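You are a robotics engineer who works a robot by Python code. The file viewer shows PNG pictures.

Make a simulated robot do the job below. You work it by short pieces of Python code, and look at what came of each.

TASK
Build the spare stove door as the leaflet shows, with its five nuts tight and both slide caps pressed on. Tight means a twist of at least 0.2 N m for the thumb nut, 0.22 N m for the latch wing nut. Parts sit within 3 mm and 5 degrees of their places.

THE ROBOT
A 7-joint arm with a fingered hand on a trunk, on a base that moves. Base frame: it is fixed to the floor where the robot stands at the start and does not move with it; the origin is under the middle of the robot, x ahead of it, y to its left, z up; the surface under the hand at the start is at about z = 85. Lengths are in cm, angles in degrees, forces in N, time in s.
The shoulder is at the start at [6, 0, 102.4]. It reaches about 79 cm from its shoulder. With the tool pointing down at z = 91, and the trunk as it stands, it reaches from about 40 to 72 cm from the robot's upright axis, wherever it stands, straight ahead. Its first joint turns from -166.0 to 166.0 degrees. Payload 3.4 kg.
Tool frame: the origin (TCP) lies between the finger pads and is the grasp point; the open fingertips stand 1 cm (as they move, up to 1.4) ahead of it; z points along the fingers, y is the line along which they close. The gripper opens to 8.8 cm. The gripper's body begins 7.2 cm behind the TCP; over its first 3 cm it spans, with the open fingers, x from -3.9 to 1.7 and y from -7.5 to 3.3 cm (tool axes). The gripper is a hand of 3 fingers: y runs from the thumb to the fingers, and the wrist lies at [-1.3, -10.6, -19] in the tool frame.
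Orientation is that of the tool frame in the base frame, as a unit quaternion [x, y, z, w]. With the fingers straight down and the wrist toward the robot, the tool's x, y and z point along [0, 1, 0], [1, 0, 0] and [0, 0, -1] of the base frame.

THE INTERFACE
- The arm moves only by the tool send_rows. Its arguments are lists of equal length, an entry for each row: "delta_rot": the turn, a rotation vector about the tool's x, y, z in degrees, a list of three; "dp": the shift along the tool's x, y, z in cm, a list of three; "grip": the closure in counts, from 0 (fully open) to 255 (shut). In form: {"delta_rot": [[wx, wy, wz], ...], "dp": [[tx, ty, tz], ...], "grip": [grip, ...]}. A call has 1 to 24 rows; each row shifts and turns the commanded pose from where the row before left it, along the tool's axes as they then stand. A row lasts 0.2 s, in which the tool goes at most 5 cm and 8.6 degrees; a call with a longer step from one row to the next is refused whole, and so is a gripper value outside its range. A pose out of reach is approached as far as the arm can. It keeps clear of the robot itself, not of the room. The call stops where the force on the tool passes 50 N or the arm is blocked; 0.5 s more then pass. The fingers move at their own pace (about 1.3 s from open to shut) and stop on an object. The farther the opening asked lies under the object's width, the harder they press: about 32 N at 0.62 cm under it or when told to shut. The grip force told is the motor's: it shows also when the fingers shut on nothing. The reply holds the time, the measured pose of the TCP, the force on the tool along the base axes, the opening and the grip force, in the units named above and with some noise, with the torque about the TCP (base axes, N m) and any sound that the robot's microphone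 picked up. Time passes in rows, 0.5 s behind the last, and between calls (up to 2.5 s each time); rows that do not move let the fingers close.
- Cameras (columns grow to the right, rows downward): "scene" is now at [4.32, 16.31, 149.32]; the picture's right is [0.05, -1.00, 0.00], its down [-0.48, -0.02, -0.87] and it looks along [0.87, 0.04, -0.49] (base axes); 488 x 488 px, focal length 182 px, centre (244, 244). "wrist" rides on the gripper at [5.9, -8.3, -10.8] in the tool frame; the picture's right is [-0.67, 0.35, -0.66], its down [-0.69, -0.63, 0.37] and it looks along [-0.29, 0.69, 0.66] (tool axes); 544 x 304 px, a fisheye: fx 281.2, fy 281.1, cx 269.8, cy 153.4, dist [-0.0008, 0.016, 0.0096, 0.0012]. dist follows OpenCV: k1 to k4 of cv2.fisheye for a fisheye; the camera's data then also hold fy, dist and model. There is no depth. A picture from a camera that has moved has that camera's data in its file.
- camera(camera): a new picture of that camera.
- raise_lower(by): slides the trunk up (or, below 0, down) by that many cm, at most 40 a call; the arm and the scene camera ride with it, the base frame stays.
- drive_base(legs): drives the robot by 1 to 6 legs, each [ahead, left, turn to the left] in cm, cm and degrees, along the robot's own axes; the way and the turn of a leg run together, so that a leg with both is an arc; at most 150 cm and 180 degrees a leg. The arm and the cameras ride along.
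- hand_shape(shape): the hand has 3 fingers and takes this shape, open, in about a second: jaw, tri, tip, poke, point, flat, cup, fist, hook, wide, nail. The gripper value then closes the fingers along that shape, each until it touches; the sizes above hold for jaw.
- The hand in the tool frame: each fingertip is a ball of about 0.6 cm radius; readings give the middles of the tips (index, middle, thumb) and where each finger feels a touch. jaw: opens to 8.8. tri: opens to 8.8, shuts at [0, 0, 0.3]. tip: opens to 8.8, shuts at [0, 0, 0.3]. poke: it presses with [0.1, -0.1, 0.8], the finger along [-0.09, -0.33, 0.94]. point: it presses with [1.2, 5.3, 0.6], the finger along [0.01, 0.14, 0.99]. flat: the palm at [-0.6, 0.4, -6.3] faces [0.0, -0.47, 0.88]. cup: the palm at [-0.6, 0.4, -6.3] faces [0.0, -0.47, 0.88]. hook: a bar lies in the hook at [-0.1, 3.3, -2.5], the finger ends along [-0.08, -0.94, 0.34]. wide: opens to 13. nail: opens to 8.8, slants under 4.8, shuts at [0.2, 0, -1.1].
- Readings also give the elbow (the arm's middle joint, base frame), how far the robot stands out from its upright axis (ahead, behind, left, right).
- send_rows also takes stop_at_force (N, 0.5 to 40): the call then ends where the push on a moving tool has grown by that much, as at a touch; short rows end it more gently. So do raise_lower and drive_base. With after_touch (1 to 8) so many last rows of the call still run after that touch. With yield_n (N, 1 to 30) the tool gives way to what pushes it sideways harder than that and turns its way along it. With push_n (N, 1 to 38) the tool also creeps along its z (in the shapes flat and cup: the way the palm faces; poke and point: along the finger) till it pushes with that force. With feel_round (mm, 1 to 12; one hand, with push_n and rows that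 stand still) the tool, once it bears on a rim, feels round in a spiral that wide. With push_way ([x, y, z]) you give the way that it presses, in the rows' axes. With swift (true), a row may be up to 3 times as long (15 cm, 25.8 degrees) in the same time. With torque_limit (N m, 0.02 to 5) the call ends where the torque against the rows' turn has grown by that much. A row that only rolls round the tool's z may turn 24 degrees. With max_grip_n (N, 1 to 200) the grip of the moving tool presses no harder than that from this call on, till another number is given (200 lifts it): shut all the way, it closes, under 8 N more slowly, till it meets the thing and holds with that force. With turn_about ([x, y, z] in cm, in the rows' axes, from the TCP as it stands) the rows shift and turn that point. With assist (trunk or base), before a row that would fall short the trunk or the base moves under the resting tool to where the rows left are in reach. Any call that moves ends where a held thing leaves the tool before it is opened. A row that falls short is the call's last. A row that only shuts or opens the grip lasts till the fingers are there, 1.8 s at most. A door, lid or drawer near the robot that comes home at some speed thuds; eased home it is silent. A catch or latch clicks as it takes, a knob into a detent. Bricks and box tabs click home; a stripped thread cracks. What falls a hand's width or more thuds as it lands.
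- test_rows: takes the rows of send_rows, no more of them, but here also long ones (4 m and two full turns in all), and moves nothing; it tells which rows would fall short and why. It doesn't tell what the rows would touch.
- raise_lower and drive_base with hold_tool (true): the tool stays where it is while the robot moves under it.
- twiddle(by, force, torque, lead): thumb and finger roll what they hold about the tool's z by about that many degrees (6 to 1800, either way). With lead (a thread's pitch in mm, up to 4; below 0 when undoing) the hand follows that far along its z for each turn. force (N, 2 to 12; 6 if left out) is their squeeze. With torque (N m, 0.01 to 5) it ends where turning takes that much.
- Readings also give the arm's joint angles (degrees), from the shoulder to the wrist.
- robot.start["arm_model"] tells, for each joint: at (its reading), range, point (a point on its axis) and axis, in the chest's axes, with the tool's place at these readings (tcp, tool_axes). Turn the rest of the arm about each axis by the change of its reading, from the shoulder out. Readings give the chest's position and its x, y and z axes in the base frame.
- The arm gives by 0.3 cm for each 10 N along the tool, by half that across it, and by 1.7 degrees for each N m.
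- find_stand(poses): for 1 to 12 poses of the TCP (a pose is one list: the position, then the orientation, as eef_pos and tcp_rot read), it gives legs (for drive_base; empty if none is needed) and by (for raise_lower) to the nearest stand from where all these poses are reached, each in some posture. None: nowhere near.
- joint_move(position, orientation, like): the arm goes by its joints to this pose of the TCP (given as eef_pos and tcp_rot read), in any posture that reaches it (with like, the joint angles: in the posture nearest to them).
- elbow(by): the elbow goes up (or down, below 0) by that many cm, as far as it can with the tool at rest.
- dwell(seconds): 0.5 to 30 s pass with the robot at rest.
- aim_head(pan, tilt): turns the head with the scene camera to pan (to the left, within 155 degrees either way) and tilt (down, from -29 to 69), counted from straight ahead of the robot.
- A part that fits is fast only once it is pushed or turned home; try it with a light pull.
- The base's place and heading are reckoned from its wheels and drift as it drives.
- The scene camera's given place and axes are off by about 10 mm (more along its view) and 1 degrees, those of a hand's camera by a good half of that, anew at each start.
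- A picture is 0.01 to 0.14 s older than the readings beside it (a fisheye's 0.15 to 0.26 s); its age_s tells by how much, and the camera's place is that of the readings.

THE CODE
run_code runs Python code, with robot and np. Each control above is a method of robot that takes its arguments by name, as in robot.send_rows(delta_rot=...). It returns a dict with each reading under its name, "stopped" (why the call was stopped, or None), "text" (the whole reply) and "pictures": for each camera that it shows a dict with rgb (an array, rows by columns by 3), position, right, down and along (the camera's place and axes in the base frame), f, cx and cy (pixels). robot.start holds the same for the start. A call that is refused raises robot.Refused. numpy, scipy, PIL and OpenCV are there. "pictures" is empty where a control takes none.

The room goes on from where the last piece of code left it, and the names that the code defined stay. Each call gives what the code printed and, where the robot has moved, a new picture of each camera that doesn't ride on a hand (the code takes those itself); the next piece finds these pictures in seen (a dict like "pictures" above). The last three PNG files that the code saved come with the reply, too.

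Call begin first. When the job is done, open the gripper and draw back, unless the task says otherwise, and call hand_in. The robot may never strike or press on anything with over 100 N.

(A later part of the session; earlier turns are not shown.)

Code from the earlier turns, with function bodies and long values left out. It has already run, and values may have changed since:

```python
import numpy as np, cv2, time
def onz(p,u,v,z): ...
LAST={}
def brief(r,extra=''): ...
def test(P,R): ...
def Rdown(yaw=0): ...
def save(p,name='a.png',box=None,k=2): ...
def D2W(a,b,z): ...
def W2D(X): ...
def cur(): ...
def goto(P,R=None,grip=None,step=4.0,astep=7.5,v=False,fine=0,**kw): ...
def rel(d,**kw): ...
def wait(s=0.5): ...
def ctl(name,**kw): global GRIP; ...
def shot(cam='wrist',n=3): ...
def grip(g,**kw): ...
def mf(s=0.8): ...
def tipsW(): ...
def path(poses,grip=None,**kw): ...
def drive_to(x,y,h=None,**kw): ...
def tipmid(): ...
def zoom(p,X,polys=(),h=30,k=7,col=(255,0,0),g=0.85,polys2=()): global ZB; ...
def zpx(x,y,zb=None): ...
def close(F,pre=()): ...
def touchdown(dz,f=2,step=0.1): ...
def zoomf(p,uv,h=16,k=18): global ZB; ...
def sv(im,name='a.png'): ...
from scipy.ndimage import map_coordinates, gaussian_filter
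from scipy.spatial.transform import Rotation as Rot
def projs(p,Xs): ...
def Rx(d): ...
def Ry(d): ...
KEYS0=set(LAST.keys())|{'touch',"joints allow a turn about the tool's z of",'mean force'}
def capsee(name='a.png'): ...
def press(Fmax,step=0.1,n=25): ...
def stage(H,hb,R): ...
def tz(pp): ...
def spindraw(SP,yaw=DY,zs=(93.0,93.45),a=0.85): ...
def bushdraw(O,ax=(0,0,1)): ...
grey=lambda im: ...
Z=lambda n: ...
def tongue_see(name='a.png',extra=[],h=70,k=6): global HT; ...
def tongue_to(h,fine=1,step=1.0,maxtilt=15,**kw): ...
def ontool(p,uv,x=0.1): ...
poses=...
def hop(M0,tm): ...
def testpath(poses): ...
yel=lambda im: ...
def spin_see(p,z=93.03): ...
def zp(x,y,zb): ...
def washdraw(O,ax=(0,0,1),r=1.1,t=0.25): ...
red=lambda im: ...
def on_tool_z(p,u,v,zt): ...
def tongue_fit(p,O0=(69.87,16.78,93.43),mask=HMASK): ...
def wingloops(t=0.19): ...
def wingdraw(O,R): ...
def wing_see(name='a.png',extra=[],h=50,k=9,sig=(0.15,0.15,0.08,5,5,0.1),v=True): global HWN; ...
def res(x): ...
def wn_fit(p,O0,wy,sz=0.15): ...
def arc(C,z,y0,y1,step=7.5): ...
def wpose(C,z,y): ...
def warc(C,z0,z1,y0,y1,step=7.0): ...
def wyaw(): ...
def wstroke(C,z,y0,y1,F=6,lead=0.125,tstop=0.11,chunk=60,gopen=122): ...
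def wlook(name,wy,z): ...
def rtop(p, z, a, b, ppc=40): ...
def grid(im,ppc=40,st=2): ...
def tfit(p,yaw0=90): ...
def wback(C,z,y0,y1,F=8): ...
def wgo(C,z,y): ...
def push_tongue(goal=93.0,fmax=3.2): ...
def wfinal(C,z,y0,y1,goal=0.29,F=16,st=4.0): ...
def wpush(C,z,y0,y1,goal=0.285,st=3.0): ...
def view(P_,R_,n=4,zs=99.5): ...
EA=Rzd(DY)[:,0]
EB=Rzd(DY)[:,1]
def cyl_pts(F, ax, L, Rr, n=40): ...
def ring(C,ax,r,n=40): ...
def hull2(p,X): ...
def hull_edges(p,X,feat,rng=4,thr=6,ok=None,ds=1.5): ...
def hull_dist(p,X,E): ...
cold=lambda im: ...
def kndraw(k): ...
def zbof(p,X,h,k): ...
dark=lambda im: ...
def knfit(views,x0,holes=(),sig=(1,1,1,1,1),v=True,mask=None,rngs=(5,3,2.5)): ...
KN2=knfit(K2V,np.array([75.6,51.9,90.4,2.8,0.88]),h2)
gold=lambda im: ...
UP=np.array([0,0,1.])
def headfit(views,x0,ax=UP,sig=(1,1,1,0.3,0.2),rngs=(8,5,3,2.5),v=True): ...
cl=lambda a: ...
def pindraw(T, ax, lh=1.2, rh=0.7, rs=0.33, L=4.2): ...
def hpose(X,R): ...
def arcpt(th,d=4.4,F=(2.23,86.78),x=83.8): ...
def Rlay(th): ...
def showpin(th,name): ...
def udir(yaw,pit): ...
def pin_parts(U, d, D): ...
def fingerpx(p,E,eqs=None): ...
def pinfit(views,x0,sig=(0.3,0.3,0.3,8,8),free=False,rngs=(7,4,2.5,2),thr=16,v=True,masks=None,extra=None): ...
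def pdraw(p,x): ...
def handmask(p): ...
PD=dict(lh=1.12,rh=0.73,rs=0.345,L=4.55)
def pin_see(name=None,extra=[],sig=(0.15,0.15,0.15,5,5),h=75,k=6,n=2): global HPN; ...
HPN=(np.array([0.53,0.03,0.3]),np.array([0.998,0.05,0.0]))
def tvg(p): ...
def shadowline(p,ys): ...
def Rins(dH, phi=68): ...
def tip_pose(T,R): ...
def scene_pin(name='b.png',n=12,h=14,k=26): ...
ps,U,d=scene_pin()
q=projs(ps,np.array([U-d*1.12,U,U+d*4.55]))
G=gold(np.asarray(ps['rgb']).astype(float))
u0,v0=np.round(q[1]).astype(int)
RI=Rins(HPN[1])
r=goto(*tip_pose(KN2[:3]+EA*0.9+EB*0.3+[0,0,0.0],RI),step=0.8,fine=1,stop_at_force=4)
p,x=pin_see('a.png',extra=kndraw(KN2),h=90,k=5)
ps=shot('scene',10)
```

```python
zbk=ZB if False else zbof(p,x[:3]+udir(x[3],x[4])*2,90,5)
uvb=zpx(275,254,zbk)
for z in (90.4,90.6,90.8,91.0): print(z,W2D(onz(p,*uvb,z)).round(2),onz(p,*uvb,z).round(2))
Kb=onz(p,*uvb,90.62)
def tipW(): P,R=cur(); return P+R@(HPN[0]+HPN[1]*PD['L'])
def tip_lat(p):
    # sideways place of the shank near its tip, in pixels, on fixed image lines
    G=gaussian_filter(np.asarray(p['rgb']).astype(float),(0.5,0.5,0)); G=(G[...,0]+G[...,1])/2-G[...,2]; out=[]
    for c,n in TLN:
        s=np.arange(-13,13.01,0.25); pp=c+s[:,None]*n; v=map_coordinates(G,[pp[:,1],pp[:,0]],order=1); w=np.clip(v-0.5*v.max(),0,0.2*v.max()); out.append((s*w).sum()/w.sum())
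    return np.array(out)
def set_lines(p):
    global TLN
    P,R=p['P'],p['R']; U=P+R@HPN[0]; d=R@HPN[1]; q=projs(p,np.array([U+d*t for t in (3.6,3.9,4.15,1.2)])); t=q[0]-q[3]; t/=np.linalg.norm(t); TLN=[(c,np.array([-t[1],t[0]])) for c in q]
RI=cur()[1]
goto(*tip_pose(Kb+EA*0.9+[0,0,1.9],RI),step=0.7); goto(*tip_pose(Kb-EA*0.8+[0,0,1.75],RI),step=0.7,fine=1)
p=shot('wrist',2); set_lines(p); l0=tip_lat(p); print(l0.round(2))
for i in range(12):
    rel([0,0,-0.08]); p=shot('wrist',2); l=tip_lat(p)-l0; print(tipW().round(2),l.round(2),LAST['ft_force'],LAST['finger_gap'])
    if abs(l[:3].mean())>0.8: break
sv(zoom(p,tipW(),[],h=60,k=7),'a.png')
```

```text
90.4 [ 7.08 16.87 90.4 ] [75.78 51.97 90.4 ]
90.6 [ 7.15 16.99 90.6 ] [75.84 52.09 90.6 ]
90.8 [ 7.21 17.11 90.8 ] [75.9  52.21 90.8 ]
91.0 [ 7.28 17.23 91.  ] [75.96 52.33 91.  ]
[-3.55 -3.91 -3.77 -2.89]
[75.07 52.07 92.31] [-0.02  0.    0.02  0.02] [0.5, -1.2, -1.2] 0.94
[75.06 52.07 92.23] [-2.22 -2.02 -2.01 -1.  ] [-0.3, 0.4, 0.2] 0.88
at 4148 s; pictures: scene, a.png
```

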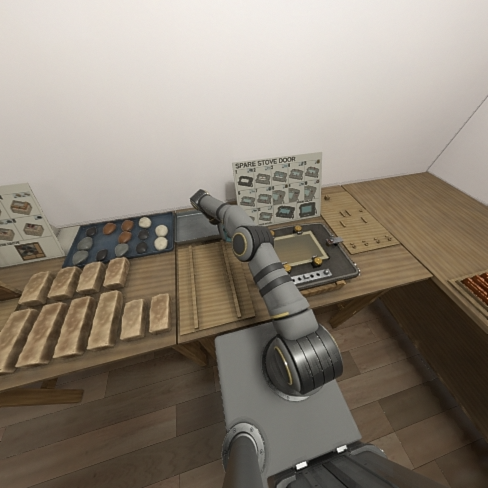

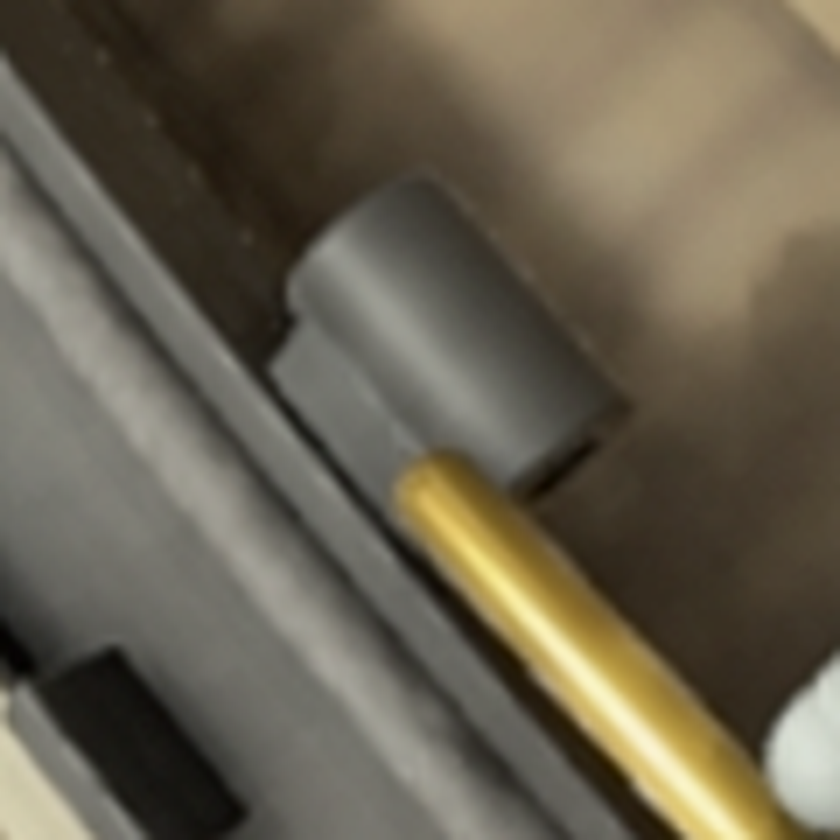

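```python
l0=tip_lat(shot('wrist',2)); print(l0.round(2)); prev=0; cnt=0
for i in range(12):
    rel([0,0,-0.08]); p=shot('wrist',2); l=tip_lat(p)-l0; m=l[:3].mean(); print(tipW().round(2),l.round(2),LAST['ft_force'],LAST['finger_gap'],LAST['finger_force'])
    cnt=cnt+1 if abs(m-prev)>0.35 else 0; prev=m
    if cnt>=2 or abs(m)>3: break
sv(zoom(p,tipW(),[],h=60,k=7),'a.png'); save(p,'b.png')
```

```text
[-5.76 -5.91 -5.76 -3.86]
[75.06 52.06 92.17] [-0.15 -0.17 -0.46 -0.5 ] [0.2, 1.1, 0.3] 0.82 3.0
[75.07 52.06 92.09] [-1.79 -1.97 -2.26 -1.56] [-0.2, 0.2, -0.6] 0.81 3.2
[75.07 52.05 92.01] [-1.68 -1.84 -2.13 -1.54] [0.0, 0.3, -0.3] 0.81 2.7
[75.07 52.04 91.92] [-3.   -3.47 -3.8  -2.75] [-1.3, 0.0, -0.7] 0.8 3.2
at 4151 s; pictures: scene, a.png, b.png
```

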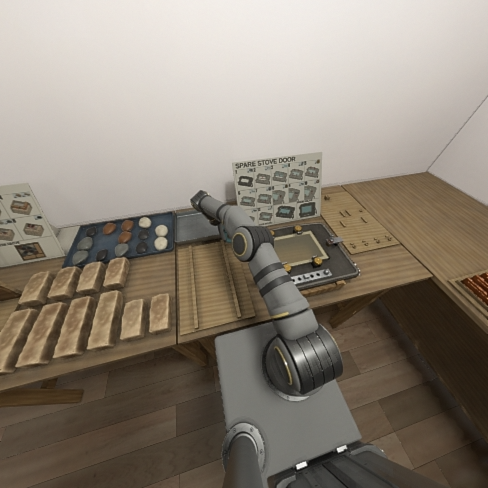

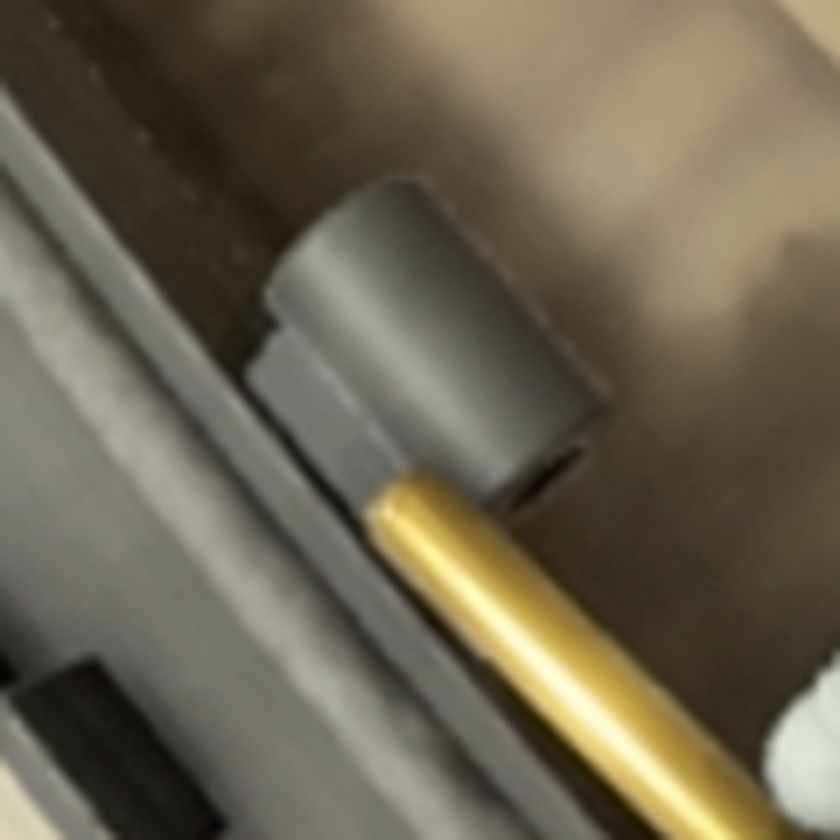

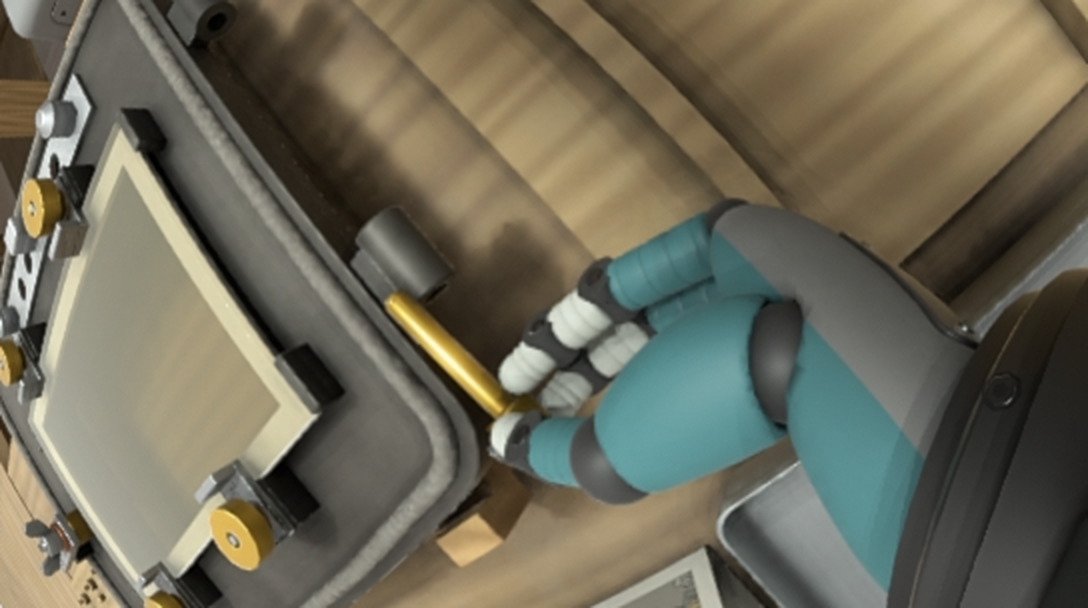

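```python
Hc=np.array([-0.05,-0.15,0.7]); P,R=cur(); H0=W2D(P+R@Hc); print(H0,LAST['touch'])
dH=np.array([np.cos(np.radians(14)),np.sin(np.radians(14)),0.1]); dH/=np.linalg.norm(dH)
W_=[((H0[0]+0.3,H0[1]+1.0,H0[2]),65),((11,20.3,91.3),58),((11,21.6,90.4),51),((11,22,89.6),44),((11,22,88.9),37),((11,22,88.2),30),((11,22,87.6),23),((11,22,87.2),16)]
poses=[(D2W(np.array(h))-Rins(dH,f)@Hc,Rins(dH,f)) for h,f in W_]
r=path(poses,max_grip_n=2.5); brief(r)
p=shot('wrist',2); save(p,'a.png'); print(tipsW())
```

```text
[11.45 16.63 91.66] [None, [-0.44, 0.57, 0.85], [-0.11, -0.84, 0.46]]
Traceback (most recent call last):
  File "code332", line 4, in <module>
    poses=[(D2W(np.array(h))-Rins(dH,f)@Hc,Rins(dH,f)) for h,f in W_]
            ~~~^^^^^^^^^^^^^
TypeError: D2W() missing 2 required positional arguments: 'b' and 'z'
at 4151 s; pictures: none, as the robot has not moved
```

```python
poses=[(D2W(*h)-Rins(dH,f)@Hc,Rins(dH,f)) for h,f in W_]
r=path(poses,max_grip_n=2.5); brief(r)
p=shot('wrist',2); save(p,'a.png'); print(tipsW())
```

```text
path eef_pos=[79.88, 55.61, 91.5] tcp_rot=[-0.099, 0.857, -0.497, -0.092] ft_force=[-0.2, -0.5, 0.9] torque=[0.02, 0.01, 0.01] finger_gap=0.02 finger_force=2.6 STOP: stopped in row 4: the held thing left the tool; the commanded pose is now the measured one joints allow a turn about the tool's z of: [190.0, -20.0] | stopped in row 4: the held thing left the tool; the commanded pose is now the measured one
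 eef_pos=[79.88, 55.61, 91.5] tcp_rot=[-0.099, 0.857, -0.497, -0.092] ft_force=[-0.2, -0.5, 0.9] torque=[0.02, 0.01, 0.01] finger_gap=0.02 finger_force=2.6 STOP: stopped in row 4: the held thing left the tool; the commanded pose is now the measured one joints allow a turn about the tool's z of: [190.0, -20.0] | stopped in row 4: the held thing left the tool; the commanded pose is now the measured one
[[78.92 55.35 91.17]
 [80.47 55.55 90.91]
 [80.06 55.02 92.  ]]
at 4152 s; pictures: scene, a.png
```

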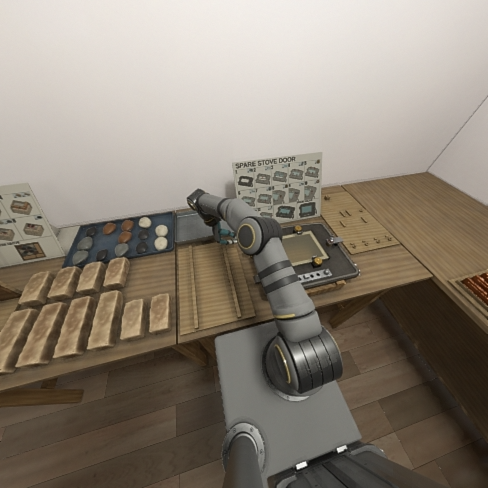

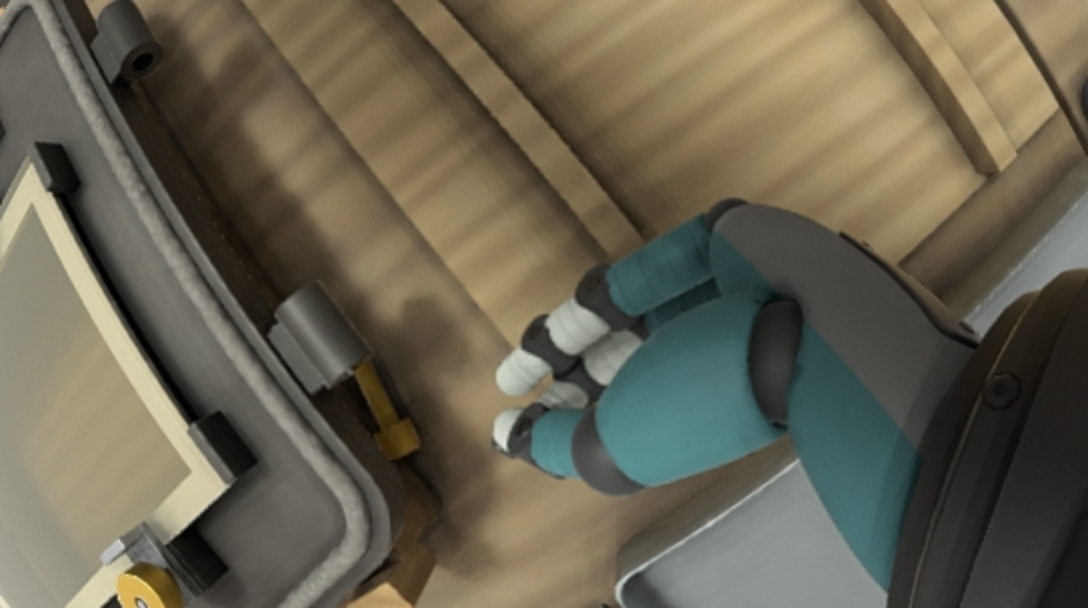

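```python
print({k:LAST[k] for k in LAST if k not in KEYS0}); wait(1)
FVs=[shot('wrist',4)]
Rv=Rins(np.array([1.,0,0]),80)
for Pd,Rv in [((9,24,92.5),Rins(np.array([1.,0,0]),78))]:
    P_=D2W(*Pd); print(test(P_,Rv)[:100]); r=goto(P_,Rv,step=1.5,fine=1); brief(r); FVs.append(shot('wrist',4))
save(FVs[0],'a.png'); save(FVs[1],'b.png')
```

```text
{'stopped in row 4': 'the held thing left the tool; the commanded pose is now the measured one'}
code327:7: RuntimeWarning: invalid value encountered in divide
  return R0@Rot.from_rotvec(v/s*np.arcsin(s)).as_matrix()
numpy/linalg/_linalg.py:2431: RuntimeWarning: invalid value encountered in det
  r = _umath_linalg.det(a, signature=signature)
Traceback (most recent call last):
  File "code334", line 5, in <module>
    P_=D2W(*Pd); print(test(P_,Rv)[:100]); r=goto(P_,Rv,step=1.5,fine=1); brief(r); FVs.append(shot('wrist',4))
                       ~~~~^^^^^^^
  File "code6", line 41, in test
    P0,R0=pose();dr,dp=mkrows(P0,R0,np.array(P,float),R,n=12)
                       ~~~~~~^^^^^^^^^^^^^^^^^^^^^^^^^^^^^^^^
  File "code6", line 17, in mkrows
    rv=Rot.from_matrix(R0.T@R1).as_rotvec()
       ~~~~~~~~~~~~~~~^^^^^^^^^
numpy.linalg.LinAlgError: SVD did not converge
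at 4153 s; pictures: scene
```

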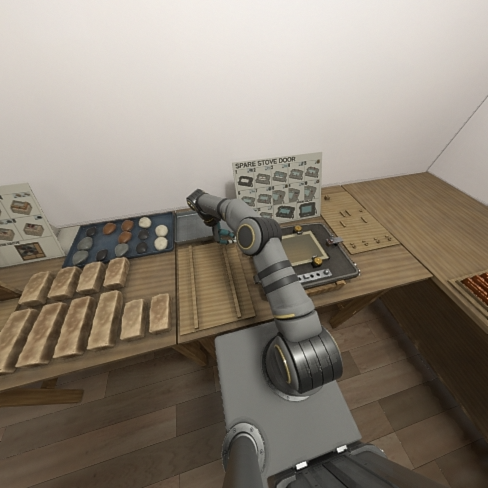

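```python
def Rins(dH,phi=68):
    f=np.radians(phi); xw=-EA; yw=EB*np.cos(f)-UP*np.sin(f); zw=np.cross(xw,yw); R0=np.c_[xw,yw,zw]
    v=np.cross(dH,[1,0,0]); s=np.linalg.norm(v)
    return R0@Rot.from_rotvec(v/s*np.arcsin(s)).as_matrix() if s>1e-6 else R0
X1=np.array([1.,0,0])
Rv=Rins(X1,78); P_=D2W(11,23,93); print(test(P_,Rv)[:100]); r=goto(P_,Rv,step=1.5,fine=1); brief(r); FVs.append(shot('wrist',4))
save(FVs[0],'a.png'); save(FVs[1],'b.png')
```

```text
every row is in reach
fingertips at the last pose, as now bent (base frame): [[78.6, 57.9, 92.8], [8
 eef_pos=[79.38, 58.33, 93.1] tcp_rot=[-0.02, 0.779, -0.626, 0.018] ft_force=[0.7, 0.9, -0.2] torque=[-0.03, 0.05, -0.01] finger_gap=0.02 finger_force=2.9   joints allow a turn about the tool's z of: [170.0, -20.0]
at 4155 s; pictures: scene, a.png, b.png
```

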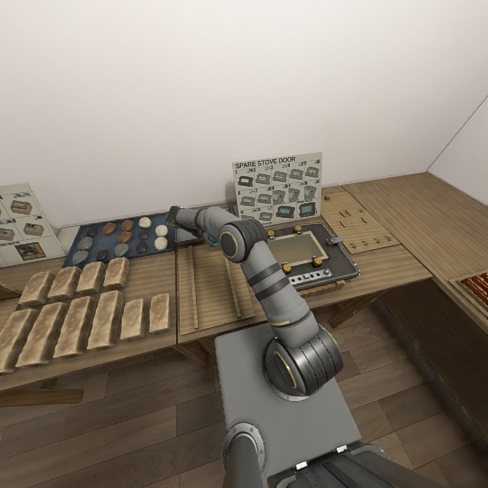

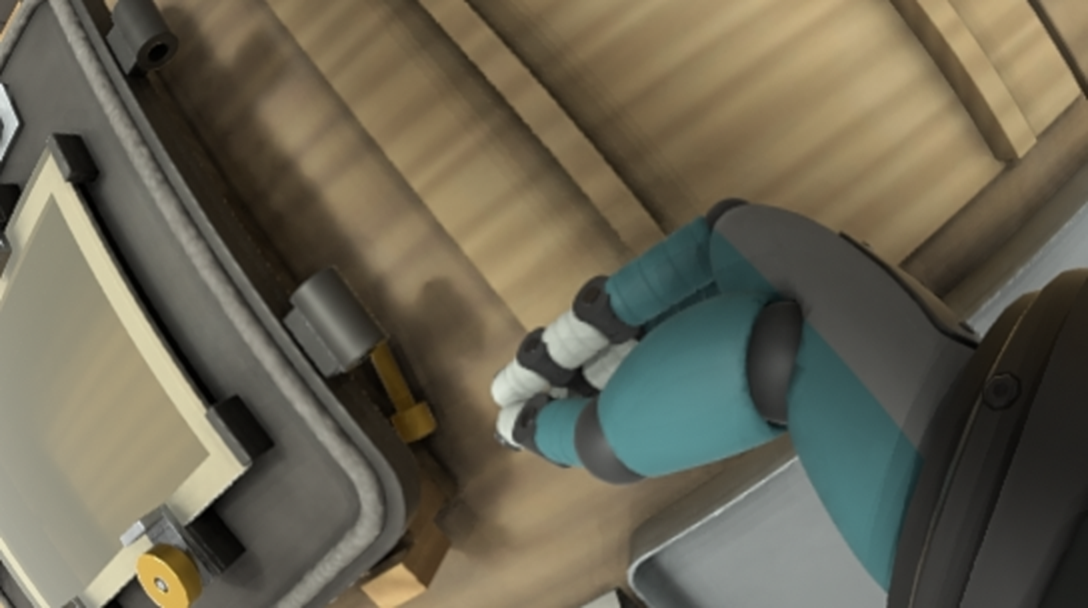

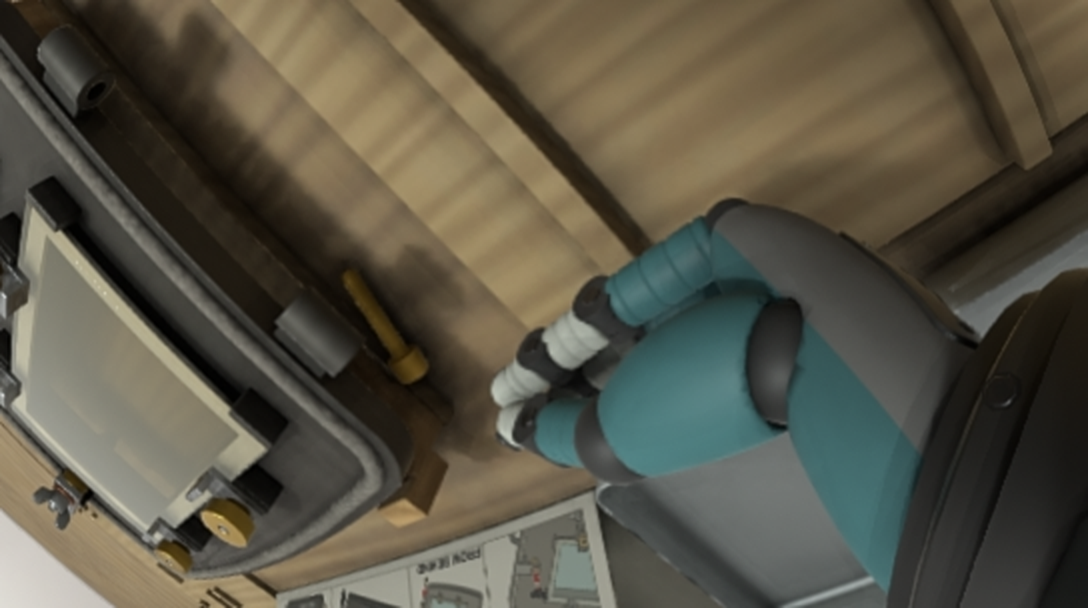

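```python
p=FVs[1]
tp=onz(p,349/2,272/2,85.35); ud=onz(p,401/2,355/2,85.7); print(W2D(tp),W2D(ud)); d=tp-ud
xg,_=pinfit(FVs,np.r_[ud,np.degrees(np.arctan2(d[1],d[0])),-4.5],sig=(0.5,0.5,0.1,8,1),thr=10)
print(W2D(xg[:3]),W2D(xg[:3]+udir(xg[3],xg[4])*4.55))
def en(im,g=0.6): return (255*(np.asarray(im)/255.)**g).astype(np.uint8)
sv(np.hstack([en(zoom(q,xg[:3],pdraw(q,xg),h=60,k=6)) for q in FVs]),'a.png')
sv(np.hstack([grid(en(rtop(q,85.0,(0,18),(11,27),45)),45,1) for q in FVs]),'b.png')
```

```text
[ 5.03 14.82 85.35] [ 9.41 13.63 85.7 ]
pin [ 78.51  48.98  85.7  168.36  -3.49]  [ 0.2 -0.2 -0.2  0.2] [(48, 69), (38, 90)]
[ 9.67 13.75 85.7 ] [ 5.27 14.88 85.43]
at 4155 s; pictures: a.png, b.png
```

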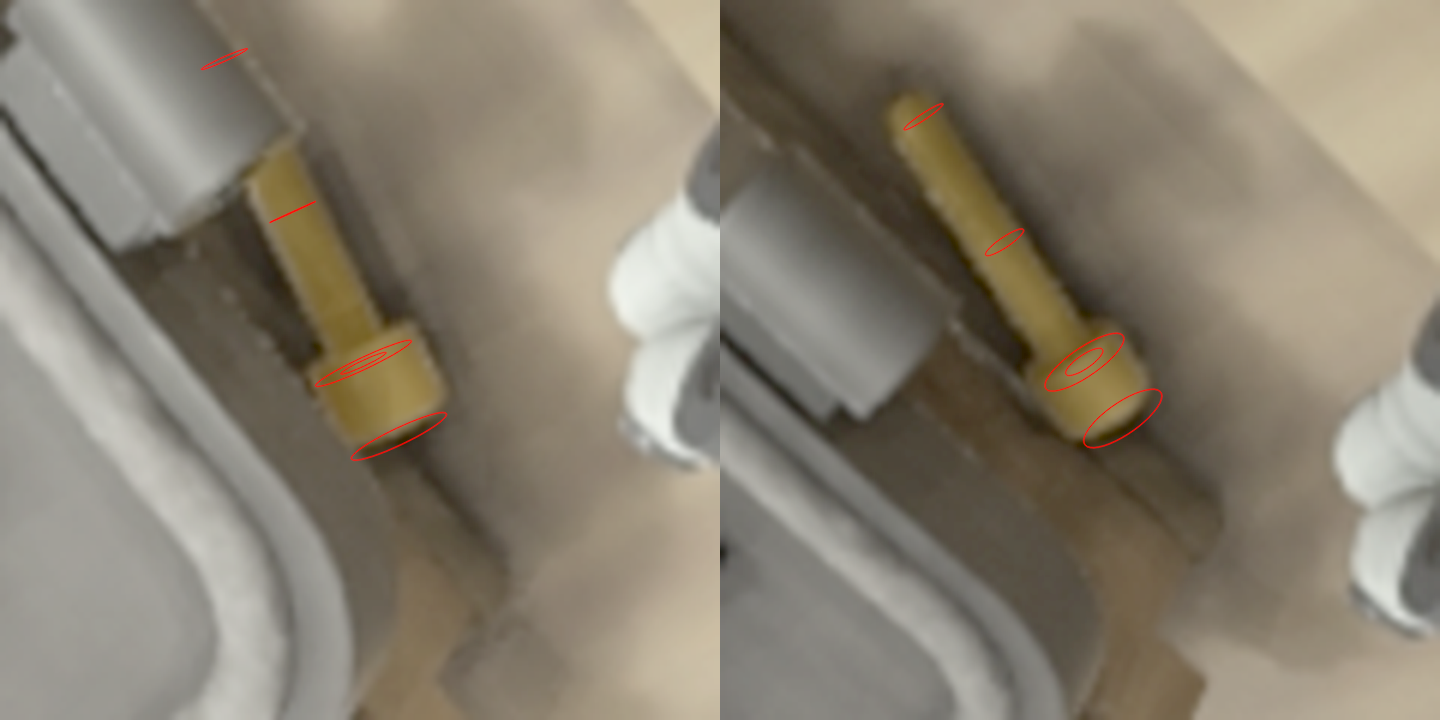

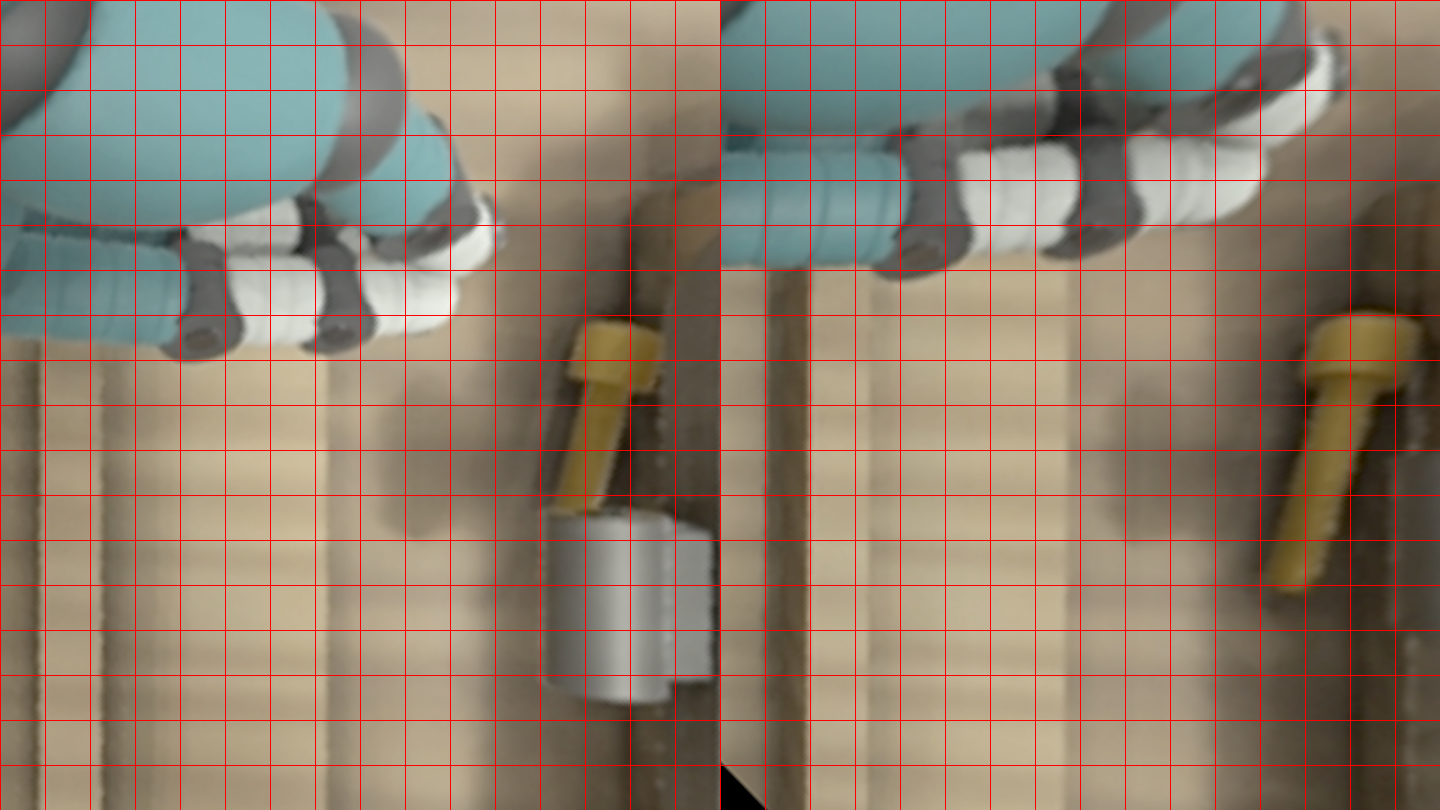

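```python
goto(D2W(8,23,99),Rins(X1,40),step=2.5); goto(D2W(6,22,101),Rdown(80),step=2.5)
ctl('hand_shape',shape='tip'); grip(55); print(LAST['fingertips'],LAST['finger_gap'])
goto(D2W(7,21,100),Rdown(-8.6),step=2.5)
RR=Rdown(-8.6)@Ry(-42); XH=Rdown(-8.6)[:,0]; YH=Rdown(-8.6)[:,1]
dg=udir(xg[3],xg[4]); mid=xg[:3]+dg*(4.55-1.12)/2; mid[2]=85.85; print(W2D(mid))
TPm=tipmid(); print(TPm)
r=goto(mid+XH*5+[0,0,6]-RR@TPm,RR,step=2,astep=6); r=goto(mid+XH*3.5+[0,0,1.3]-RR@TPm,RR,step=0.6,fine=1,stop_at_force=3); brief(r); print(LAST['joint angles'])
p=shot('wrist',5); save(p,'b.png')
xg2,_=pinfit([p],xg,sig=(0.5,0.5,0.02,5,0.5),thr=10,masks=[handmask(p)]); print(W2D(xg2[:3]))
sv(en(zoom(p,mid,pdraw(p,xg2),h=80,k=6)),'a.png')
```

```text
[[0.03, 4.05, 0.39], [-0.81, -0.39, -3.93], [0.01, -4.08, 0.2]] 7.07
[ 8.01 14.18 85.85]
[ 0.02  -0.015  0.295]
 eef_pos=[77.48, 53.05, 87.49] tcp_rot=[0.709, 0.607, -0.274, 0.233] ft_force=[-0.7, -0.4, -0.1] torque=[0.0, 0.04, -0.02] finger_gap=7.01 finger_force=0.1   joints allow a turn about the tool's z of: [100.0, -150.0]
[7.3, 44.4, 37.0, 107.8, -93.6, 72.7, 81.8]
pin [ 78.1   49.35  85.65 168.36  -3.5 ]   [(60, 98)]
[ 9.28 14.14 85.65]
at 4169 s; pictures: scene, b.png, a.png
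```

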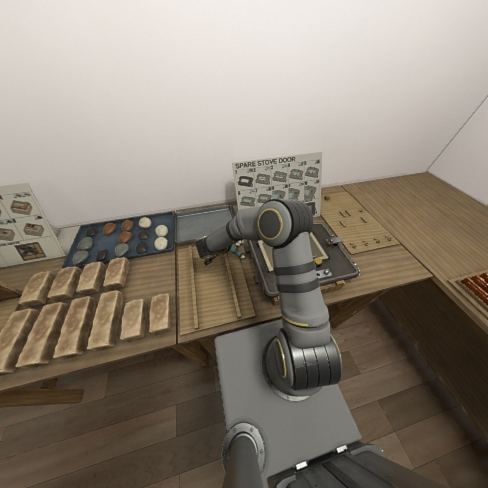

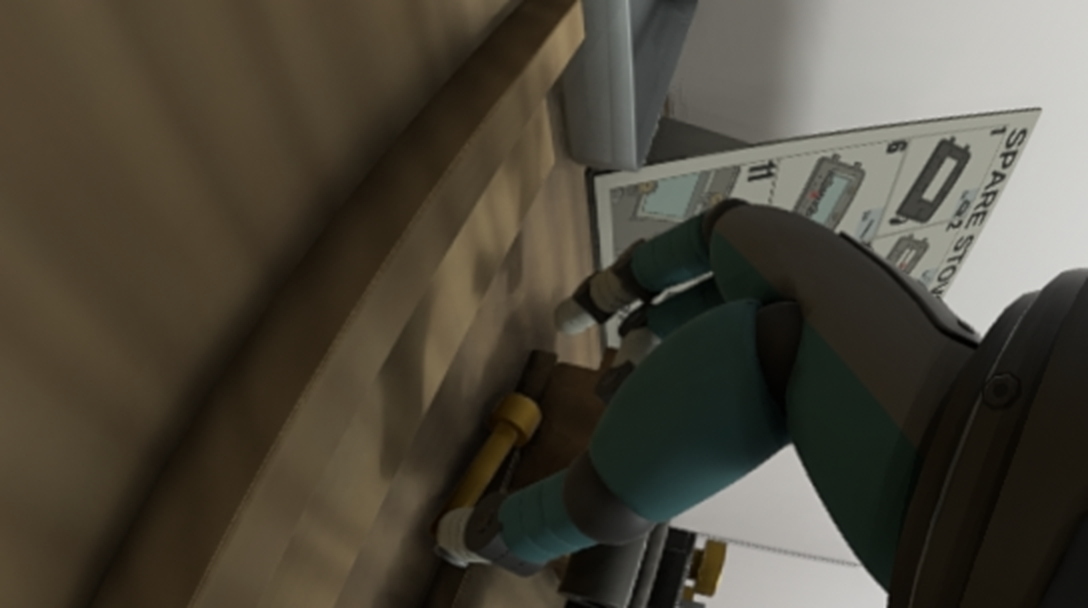

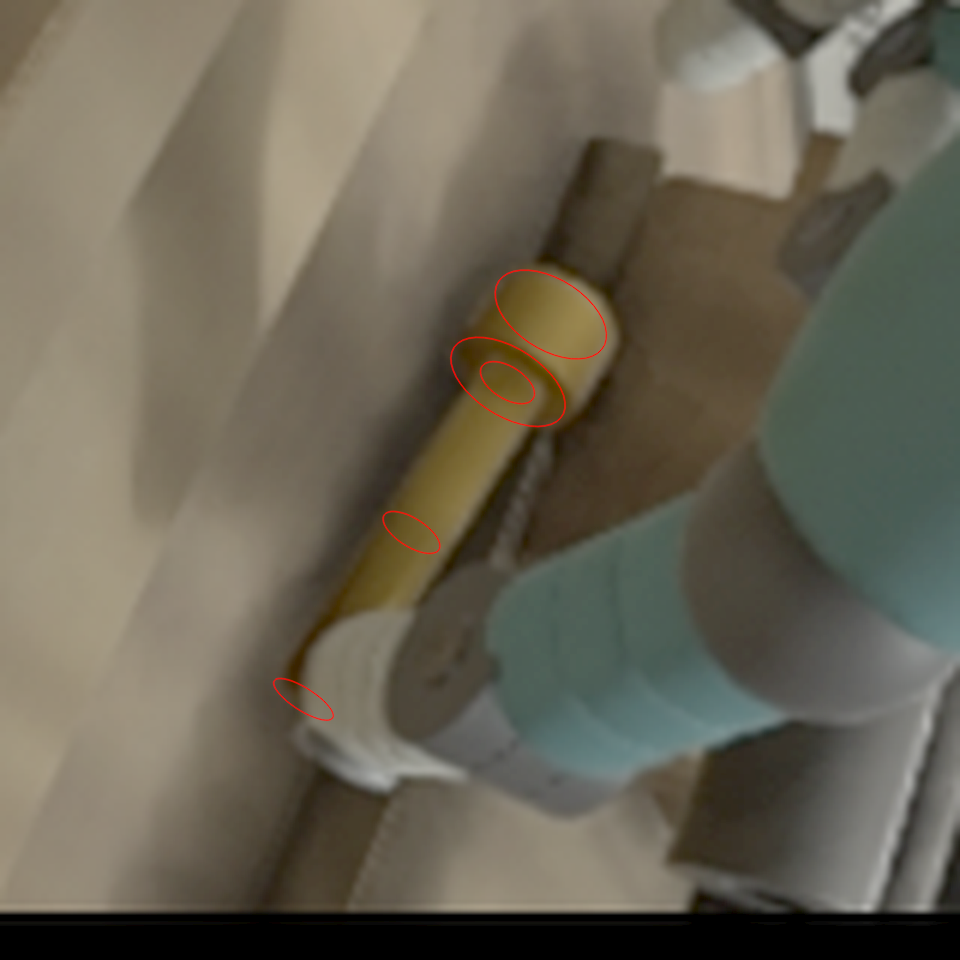

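```python
FVs.append(p)
Ud=D2W(9.42,13.8,85.7); dg=udir(168.4,-4)
mid=Ud+dg*(4.55-1.12)/2+XH*0.1; mid[2]=85.9; print(W2D(mid))
r=goto(mid+XH*1.8+[0,0,0.25]-RR@TPm,RR,step=0.3,fine=1,stop_at_force=3); brief(r); print([W2D(t).round(2) for t in tipsW()])
p=shot('wrist',5); sv(en(zoom(p,mid,pdraw(p,np.r_[Ud,168.4,-4]),h=90,k=5)),'a.png')
if not LAST['stopped']:
    r=goto(mid+[0,0,0.05]-RR@TPm,RR,step=0.15,stop_at_force=2.5); brief(r); print([W2D(t).round(2) for t in tipsW()],mf())
    p=shot('wrist',5); sv(en(zoom(p,mid,pdraw(p,np.r_[Ud,168.4,-4]),h=90,k=5)),'b.png')
```

```text
[ 7.78 14.32 85.9 ]
 eef_pos=[77.02, 51.43, 86.48] tcp_rot=[0.708, 0.609, -0.27, 0.235] ft_force=[-0.3, 0.1, -0.1] torque=[0.01, -0.01, -0.02] finger_gap=7.01 finger_force=0.0   joints allow a turn about the tool's z of: [110.0, -160.0]
[array([12.12, 15.23, 86.09]), array([ 8.21, 18.33, 89.86]), array([ 4.17, 16.94, 86.24])]
 eef_pos=[76.74, 49.86, 86.18] tcp_rot=[0.708, 0.609, -0.269, 0.235] ft_force=[0.9, 1.0, -1.7] torque=[-0.04, 0.03, 0.07] finger_gap=7.01 finger_force=0.1   touch: [-, [-1.64, 2.6, -3.43], -] | joints allow a turn about the tool's z of: [120.0, -160.0]
[array([11.77, 13.49, 85.88]), array([ 7.87, 16.59, 89.65]), array([ 3.83, 15.21, 86.03])] [ 0.24  1.08 -0.52]
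at 4176 s; pictures: scene, a.png, b.png
```

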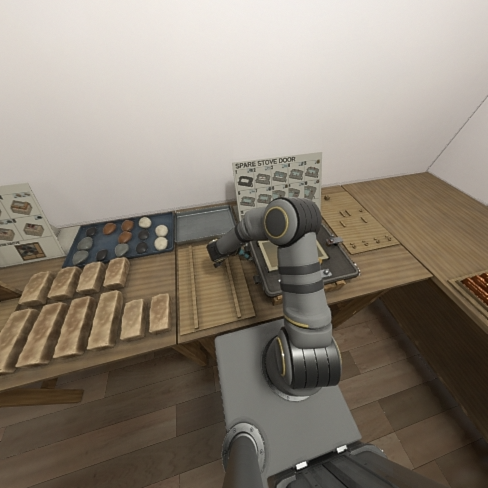

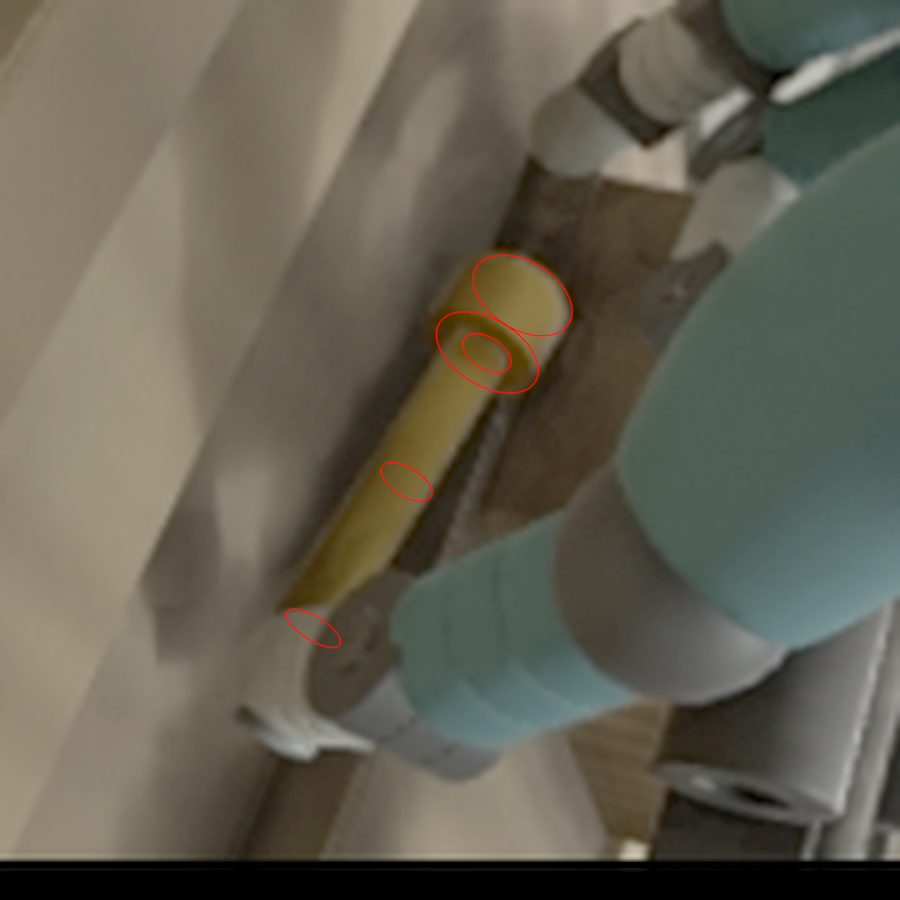

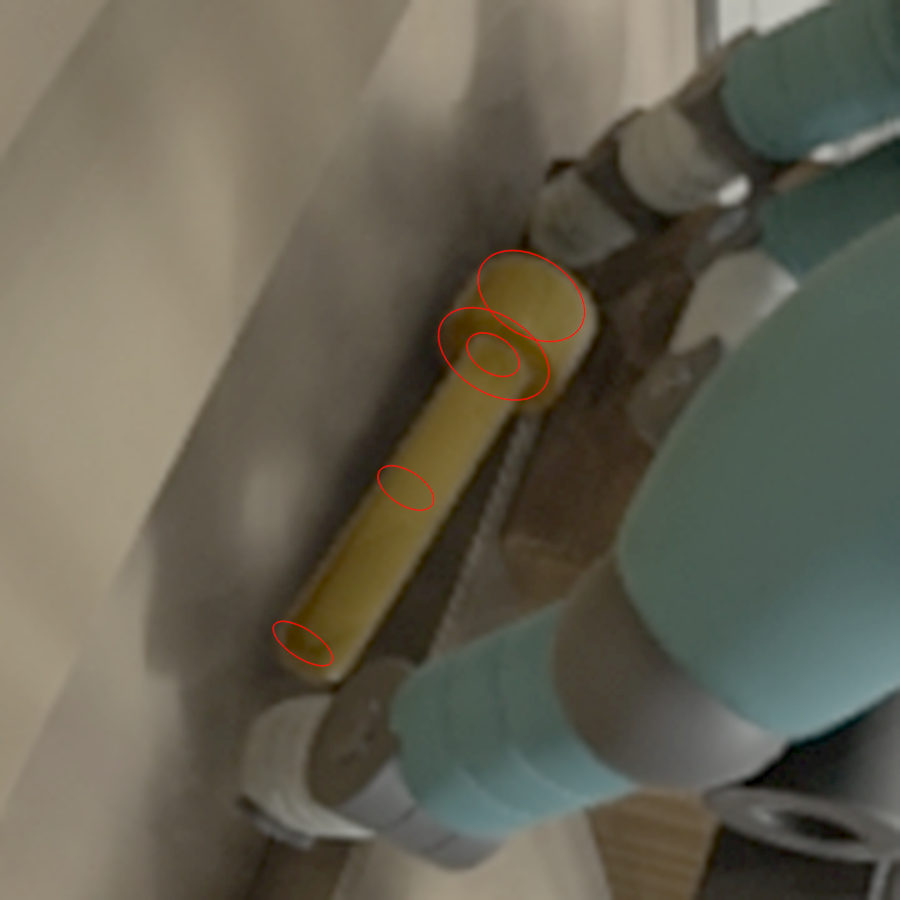

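```python
P,R=cur(); RR2=RR@Rx(-1.0)
r=goto(P+[0,0,-0.17],RR2,step=0.06,stop_at_force=2); brief(r); print([W2D(t).round(2) for t in tipsW()],mf())
close(3); print([W2D(t).round(2) for t in tipsW()])
p=shot('wrist',3); sv(en(zoom(p,mid,[],h=90,k=5)),'a.png')
if LAST['finger_gap']>4.5:
    r=rel(XH*1.5,step=0.25); brief(r); p=shot('wrist',3); sv(en(zoom(p,mid+XH*1.5,[],h=90,k=5)),'b.png')
```

```text
eef_pos=[76.74, 49.71, 86.05] tcp_rot=[0.705, 0.612, -0.266, 0.24] ft_force=[-0.3, 1.2, -0.4] torque=[0.0, -0.01, 0.01] finger_gap=7.01 finger_force=0.1   joints allow a turn about the tool's z of: [120.0, -160.0]
[array([11.79, 13.55, 85.77]), array([ 7.95, 16.71, 89.6 ]), array([ 3.84, 15.08, 85.71])] [ 0.2   0.56 -0.09]
 eef_pos=[76.73, 49.71, 86.04] tcp_rot=[0.705, 0.612, -0.266, 0.24] ft_force=[0.4, 0.5, 0.2] torque=[0.03, 0.05, -0.01] finger_gap=5.59 finger_force=2.9   mean force: [0.11, -0.09, 0.37] | touch: [[0.07, 2.96, 0.4], -, [0.11, -2.82, 0.35]]
[array([11.15, 13.61, 85.77]), array([ 7.96, 16.88, 89.81]), array([ 4.65, 14.99, 85.84])]
 eef_pos=[76.84, 51.22, 85.92] tcp_rot=[0.705, 0.612, -0.266, 0.24] ft_force=[0.4, 0.1, 0.8] torque=[0.01, 0.05, -0.01] finger_gap=5.59 finger_force=3.4   touch: [[-0.08, 2.97, 0.41], -, [0.09, -2.8, 0.4]] | joints allow a turn about the tool's z of: [120.0, -160.0]
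at 4182 s; pictures: scene, a.png, b.png
```

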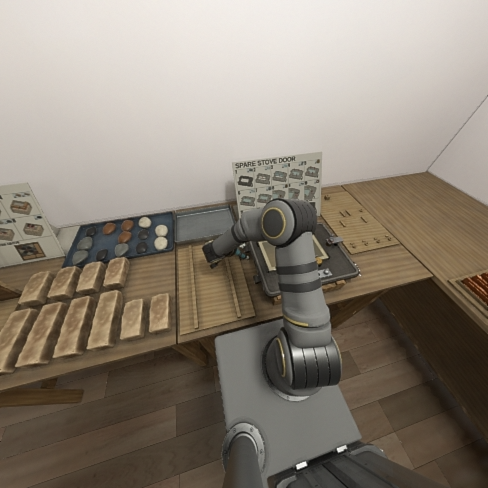

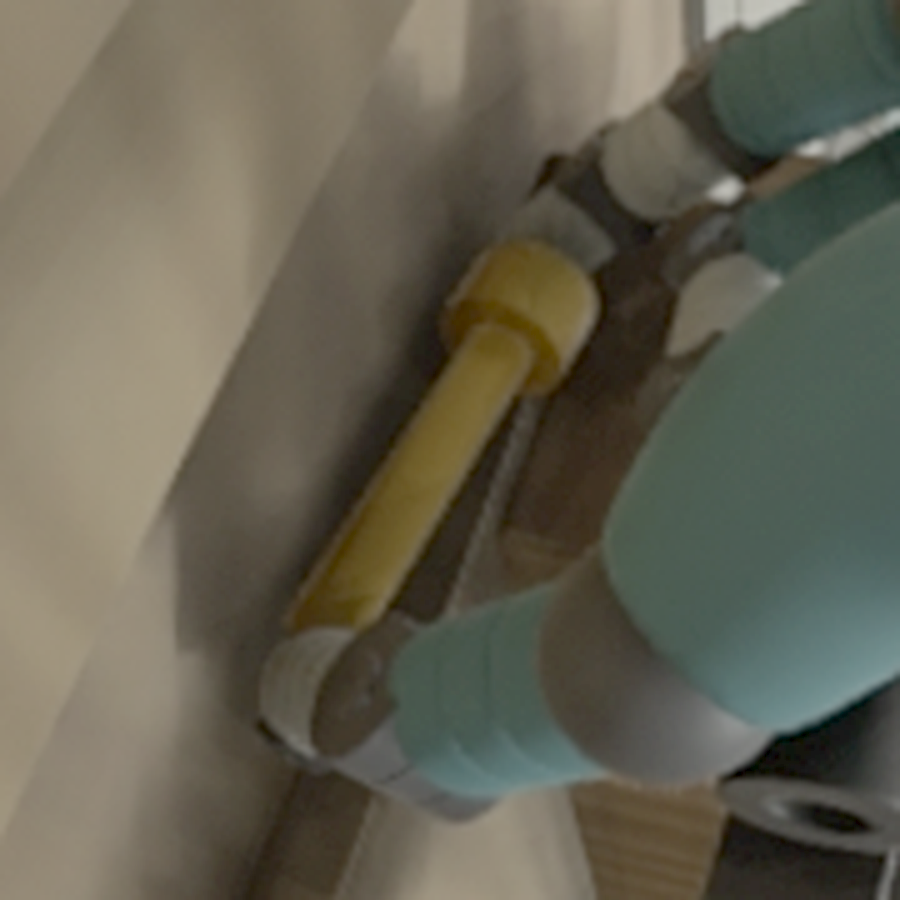

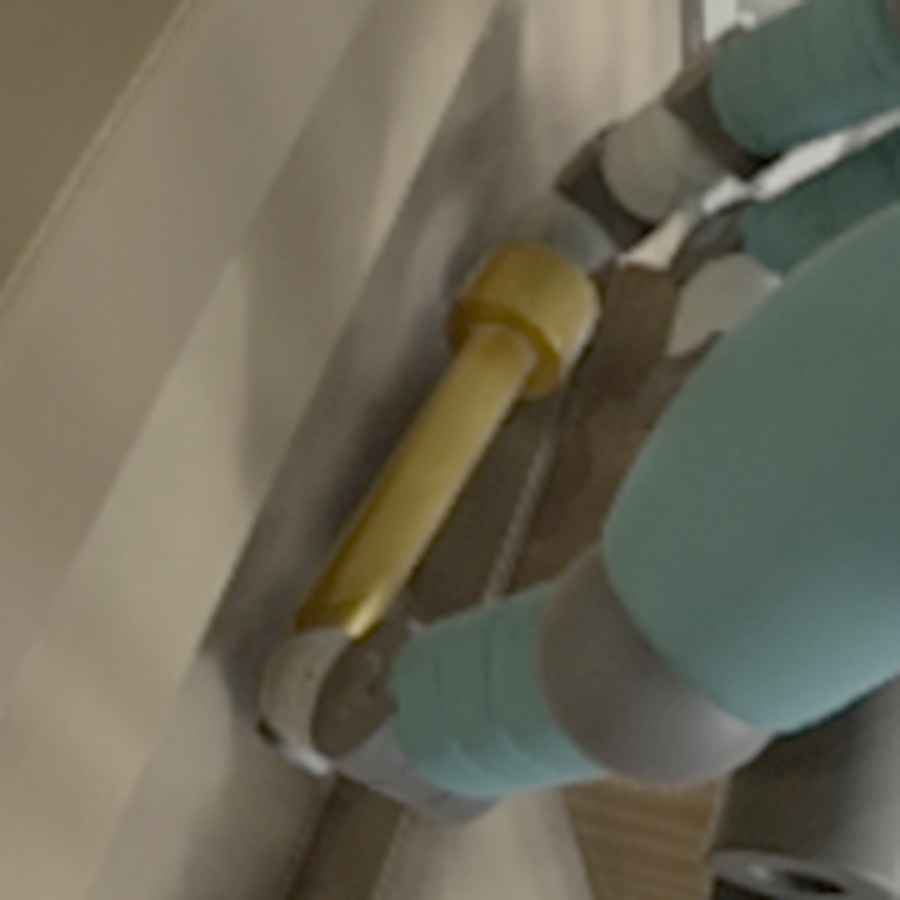

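```python
TPm=np.array([0.03,0.07,0.38]); P,R=cur(); M=W2D(P+R@TPm); print(M)
def ep(a,b,z,yaw,lean): R=Rdown(yaw)@Ry(-lean)@Rx(-1); return (D2W(a,b,z)-R@TPm,R)
W_=[ep(M[0]+0.3,M[1]+1.2,M[2]+0.25,-8.6,42),ep(8.6,18.2,86.3,-8,40),ep(8.8,19.3,87.2,-7,35),ep(9,20.3,88.4,-6,29),ep(9,21.7,89.2,-5,23),ep(9,24,89.3,-4,17),ep(9,26.5,89.2,-3,11),ep(9,29,88.5,-2,6),ep(9,31,87.5,-1,2),ep(9,32.3,86.9,0,0)]
r=path(W_); brief(r)
if LAST['finger_gap']>4.5:
    r=touchdown(0.9,f=1.5,step=0.08); print(tipsW(),LAST.get('touch'),LAST['finger_gap'])
p=shot('wrist',3); save(p,'a.png')
```

```text
[ 8.18 15.77 85.71]
path eef_pos=[77.36, 53.37, 86.54] tcp_rot=[0.705, 0.618, -0.255, 0.234] ft_force=[0.3, 0.4, 0.4] torque=[-0.01, -0.01, 0.01] finger_gap=3.84 finger_force=0.1 STOP: stopped in row 4: the held thing left the tool; the commanded pose is now the measured one joints allow a turn about the tool's z of: [110.0, -160.0] | stopped in row 4: the held thing left the tool; the commanded pose is now the measured one
 eef_pos=[77.36, 53.37, 86.54] tcp_rot=[0.705, 0.618, -0.255, 0.234] ft_force=[0.3, 0.4, 0.4] torque=[-0.01, -0.01, 0.01] finger_gap=3.84 finger_force=0.1 STOP: stopped in row 4: the held thing left the tool; the commanded pose is now the measured one joints allow a turn about the tool's z of: [110.0, -160.0] | stopped in row 4: the held thing left the tool; the commanded pose is now the measured one
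at 4183 s; pictures: scene, a.png
```

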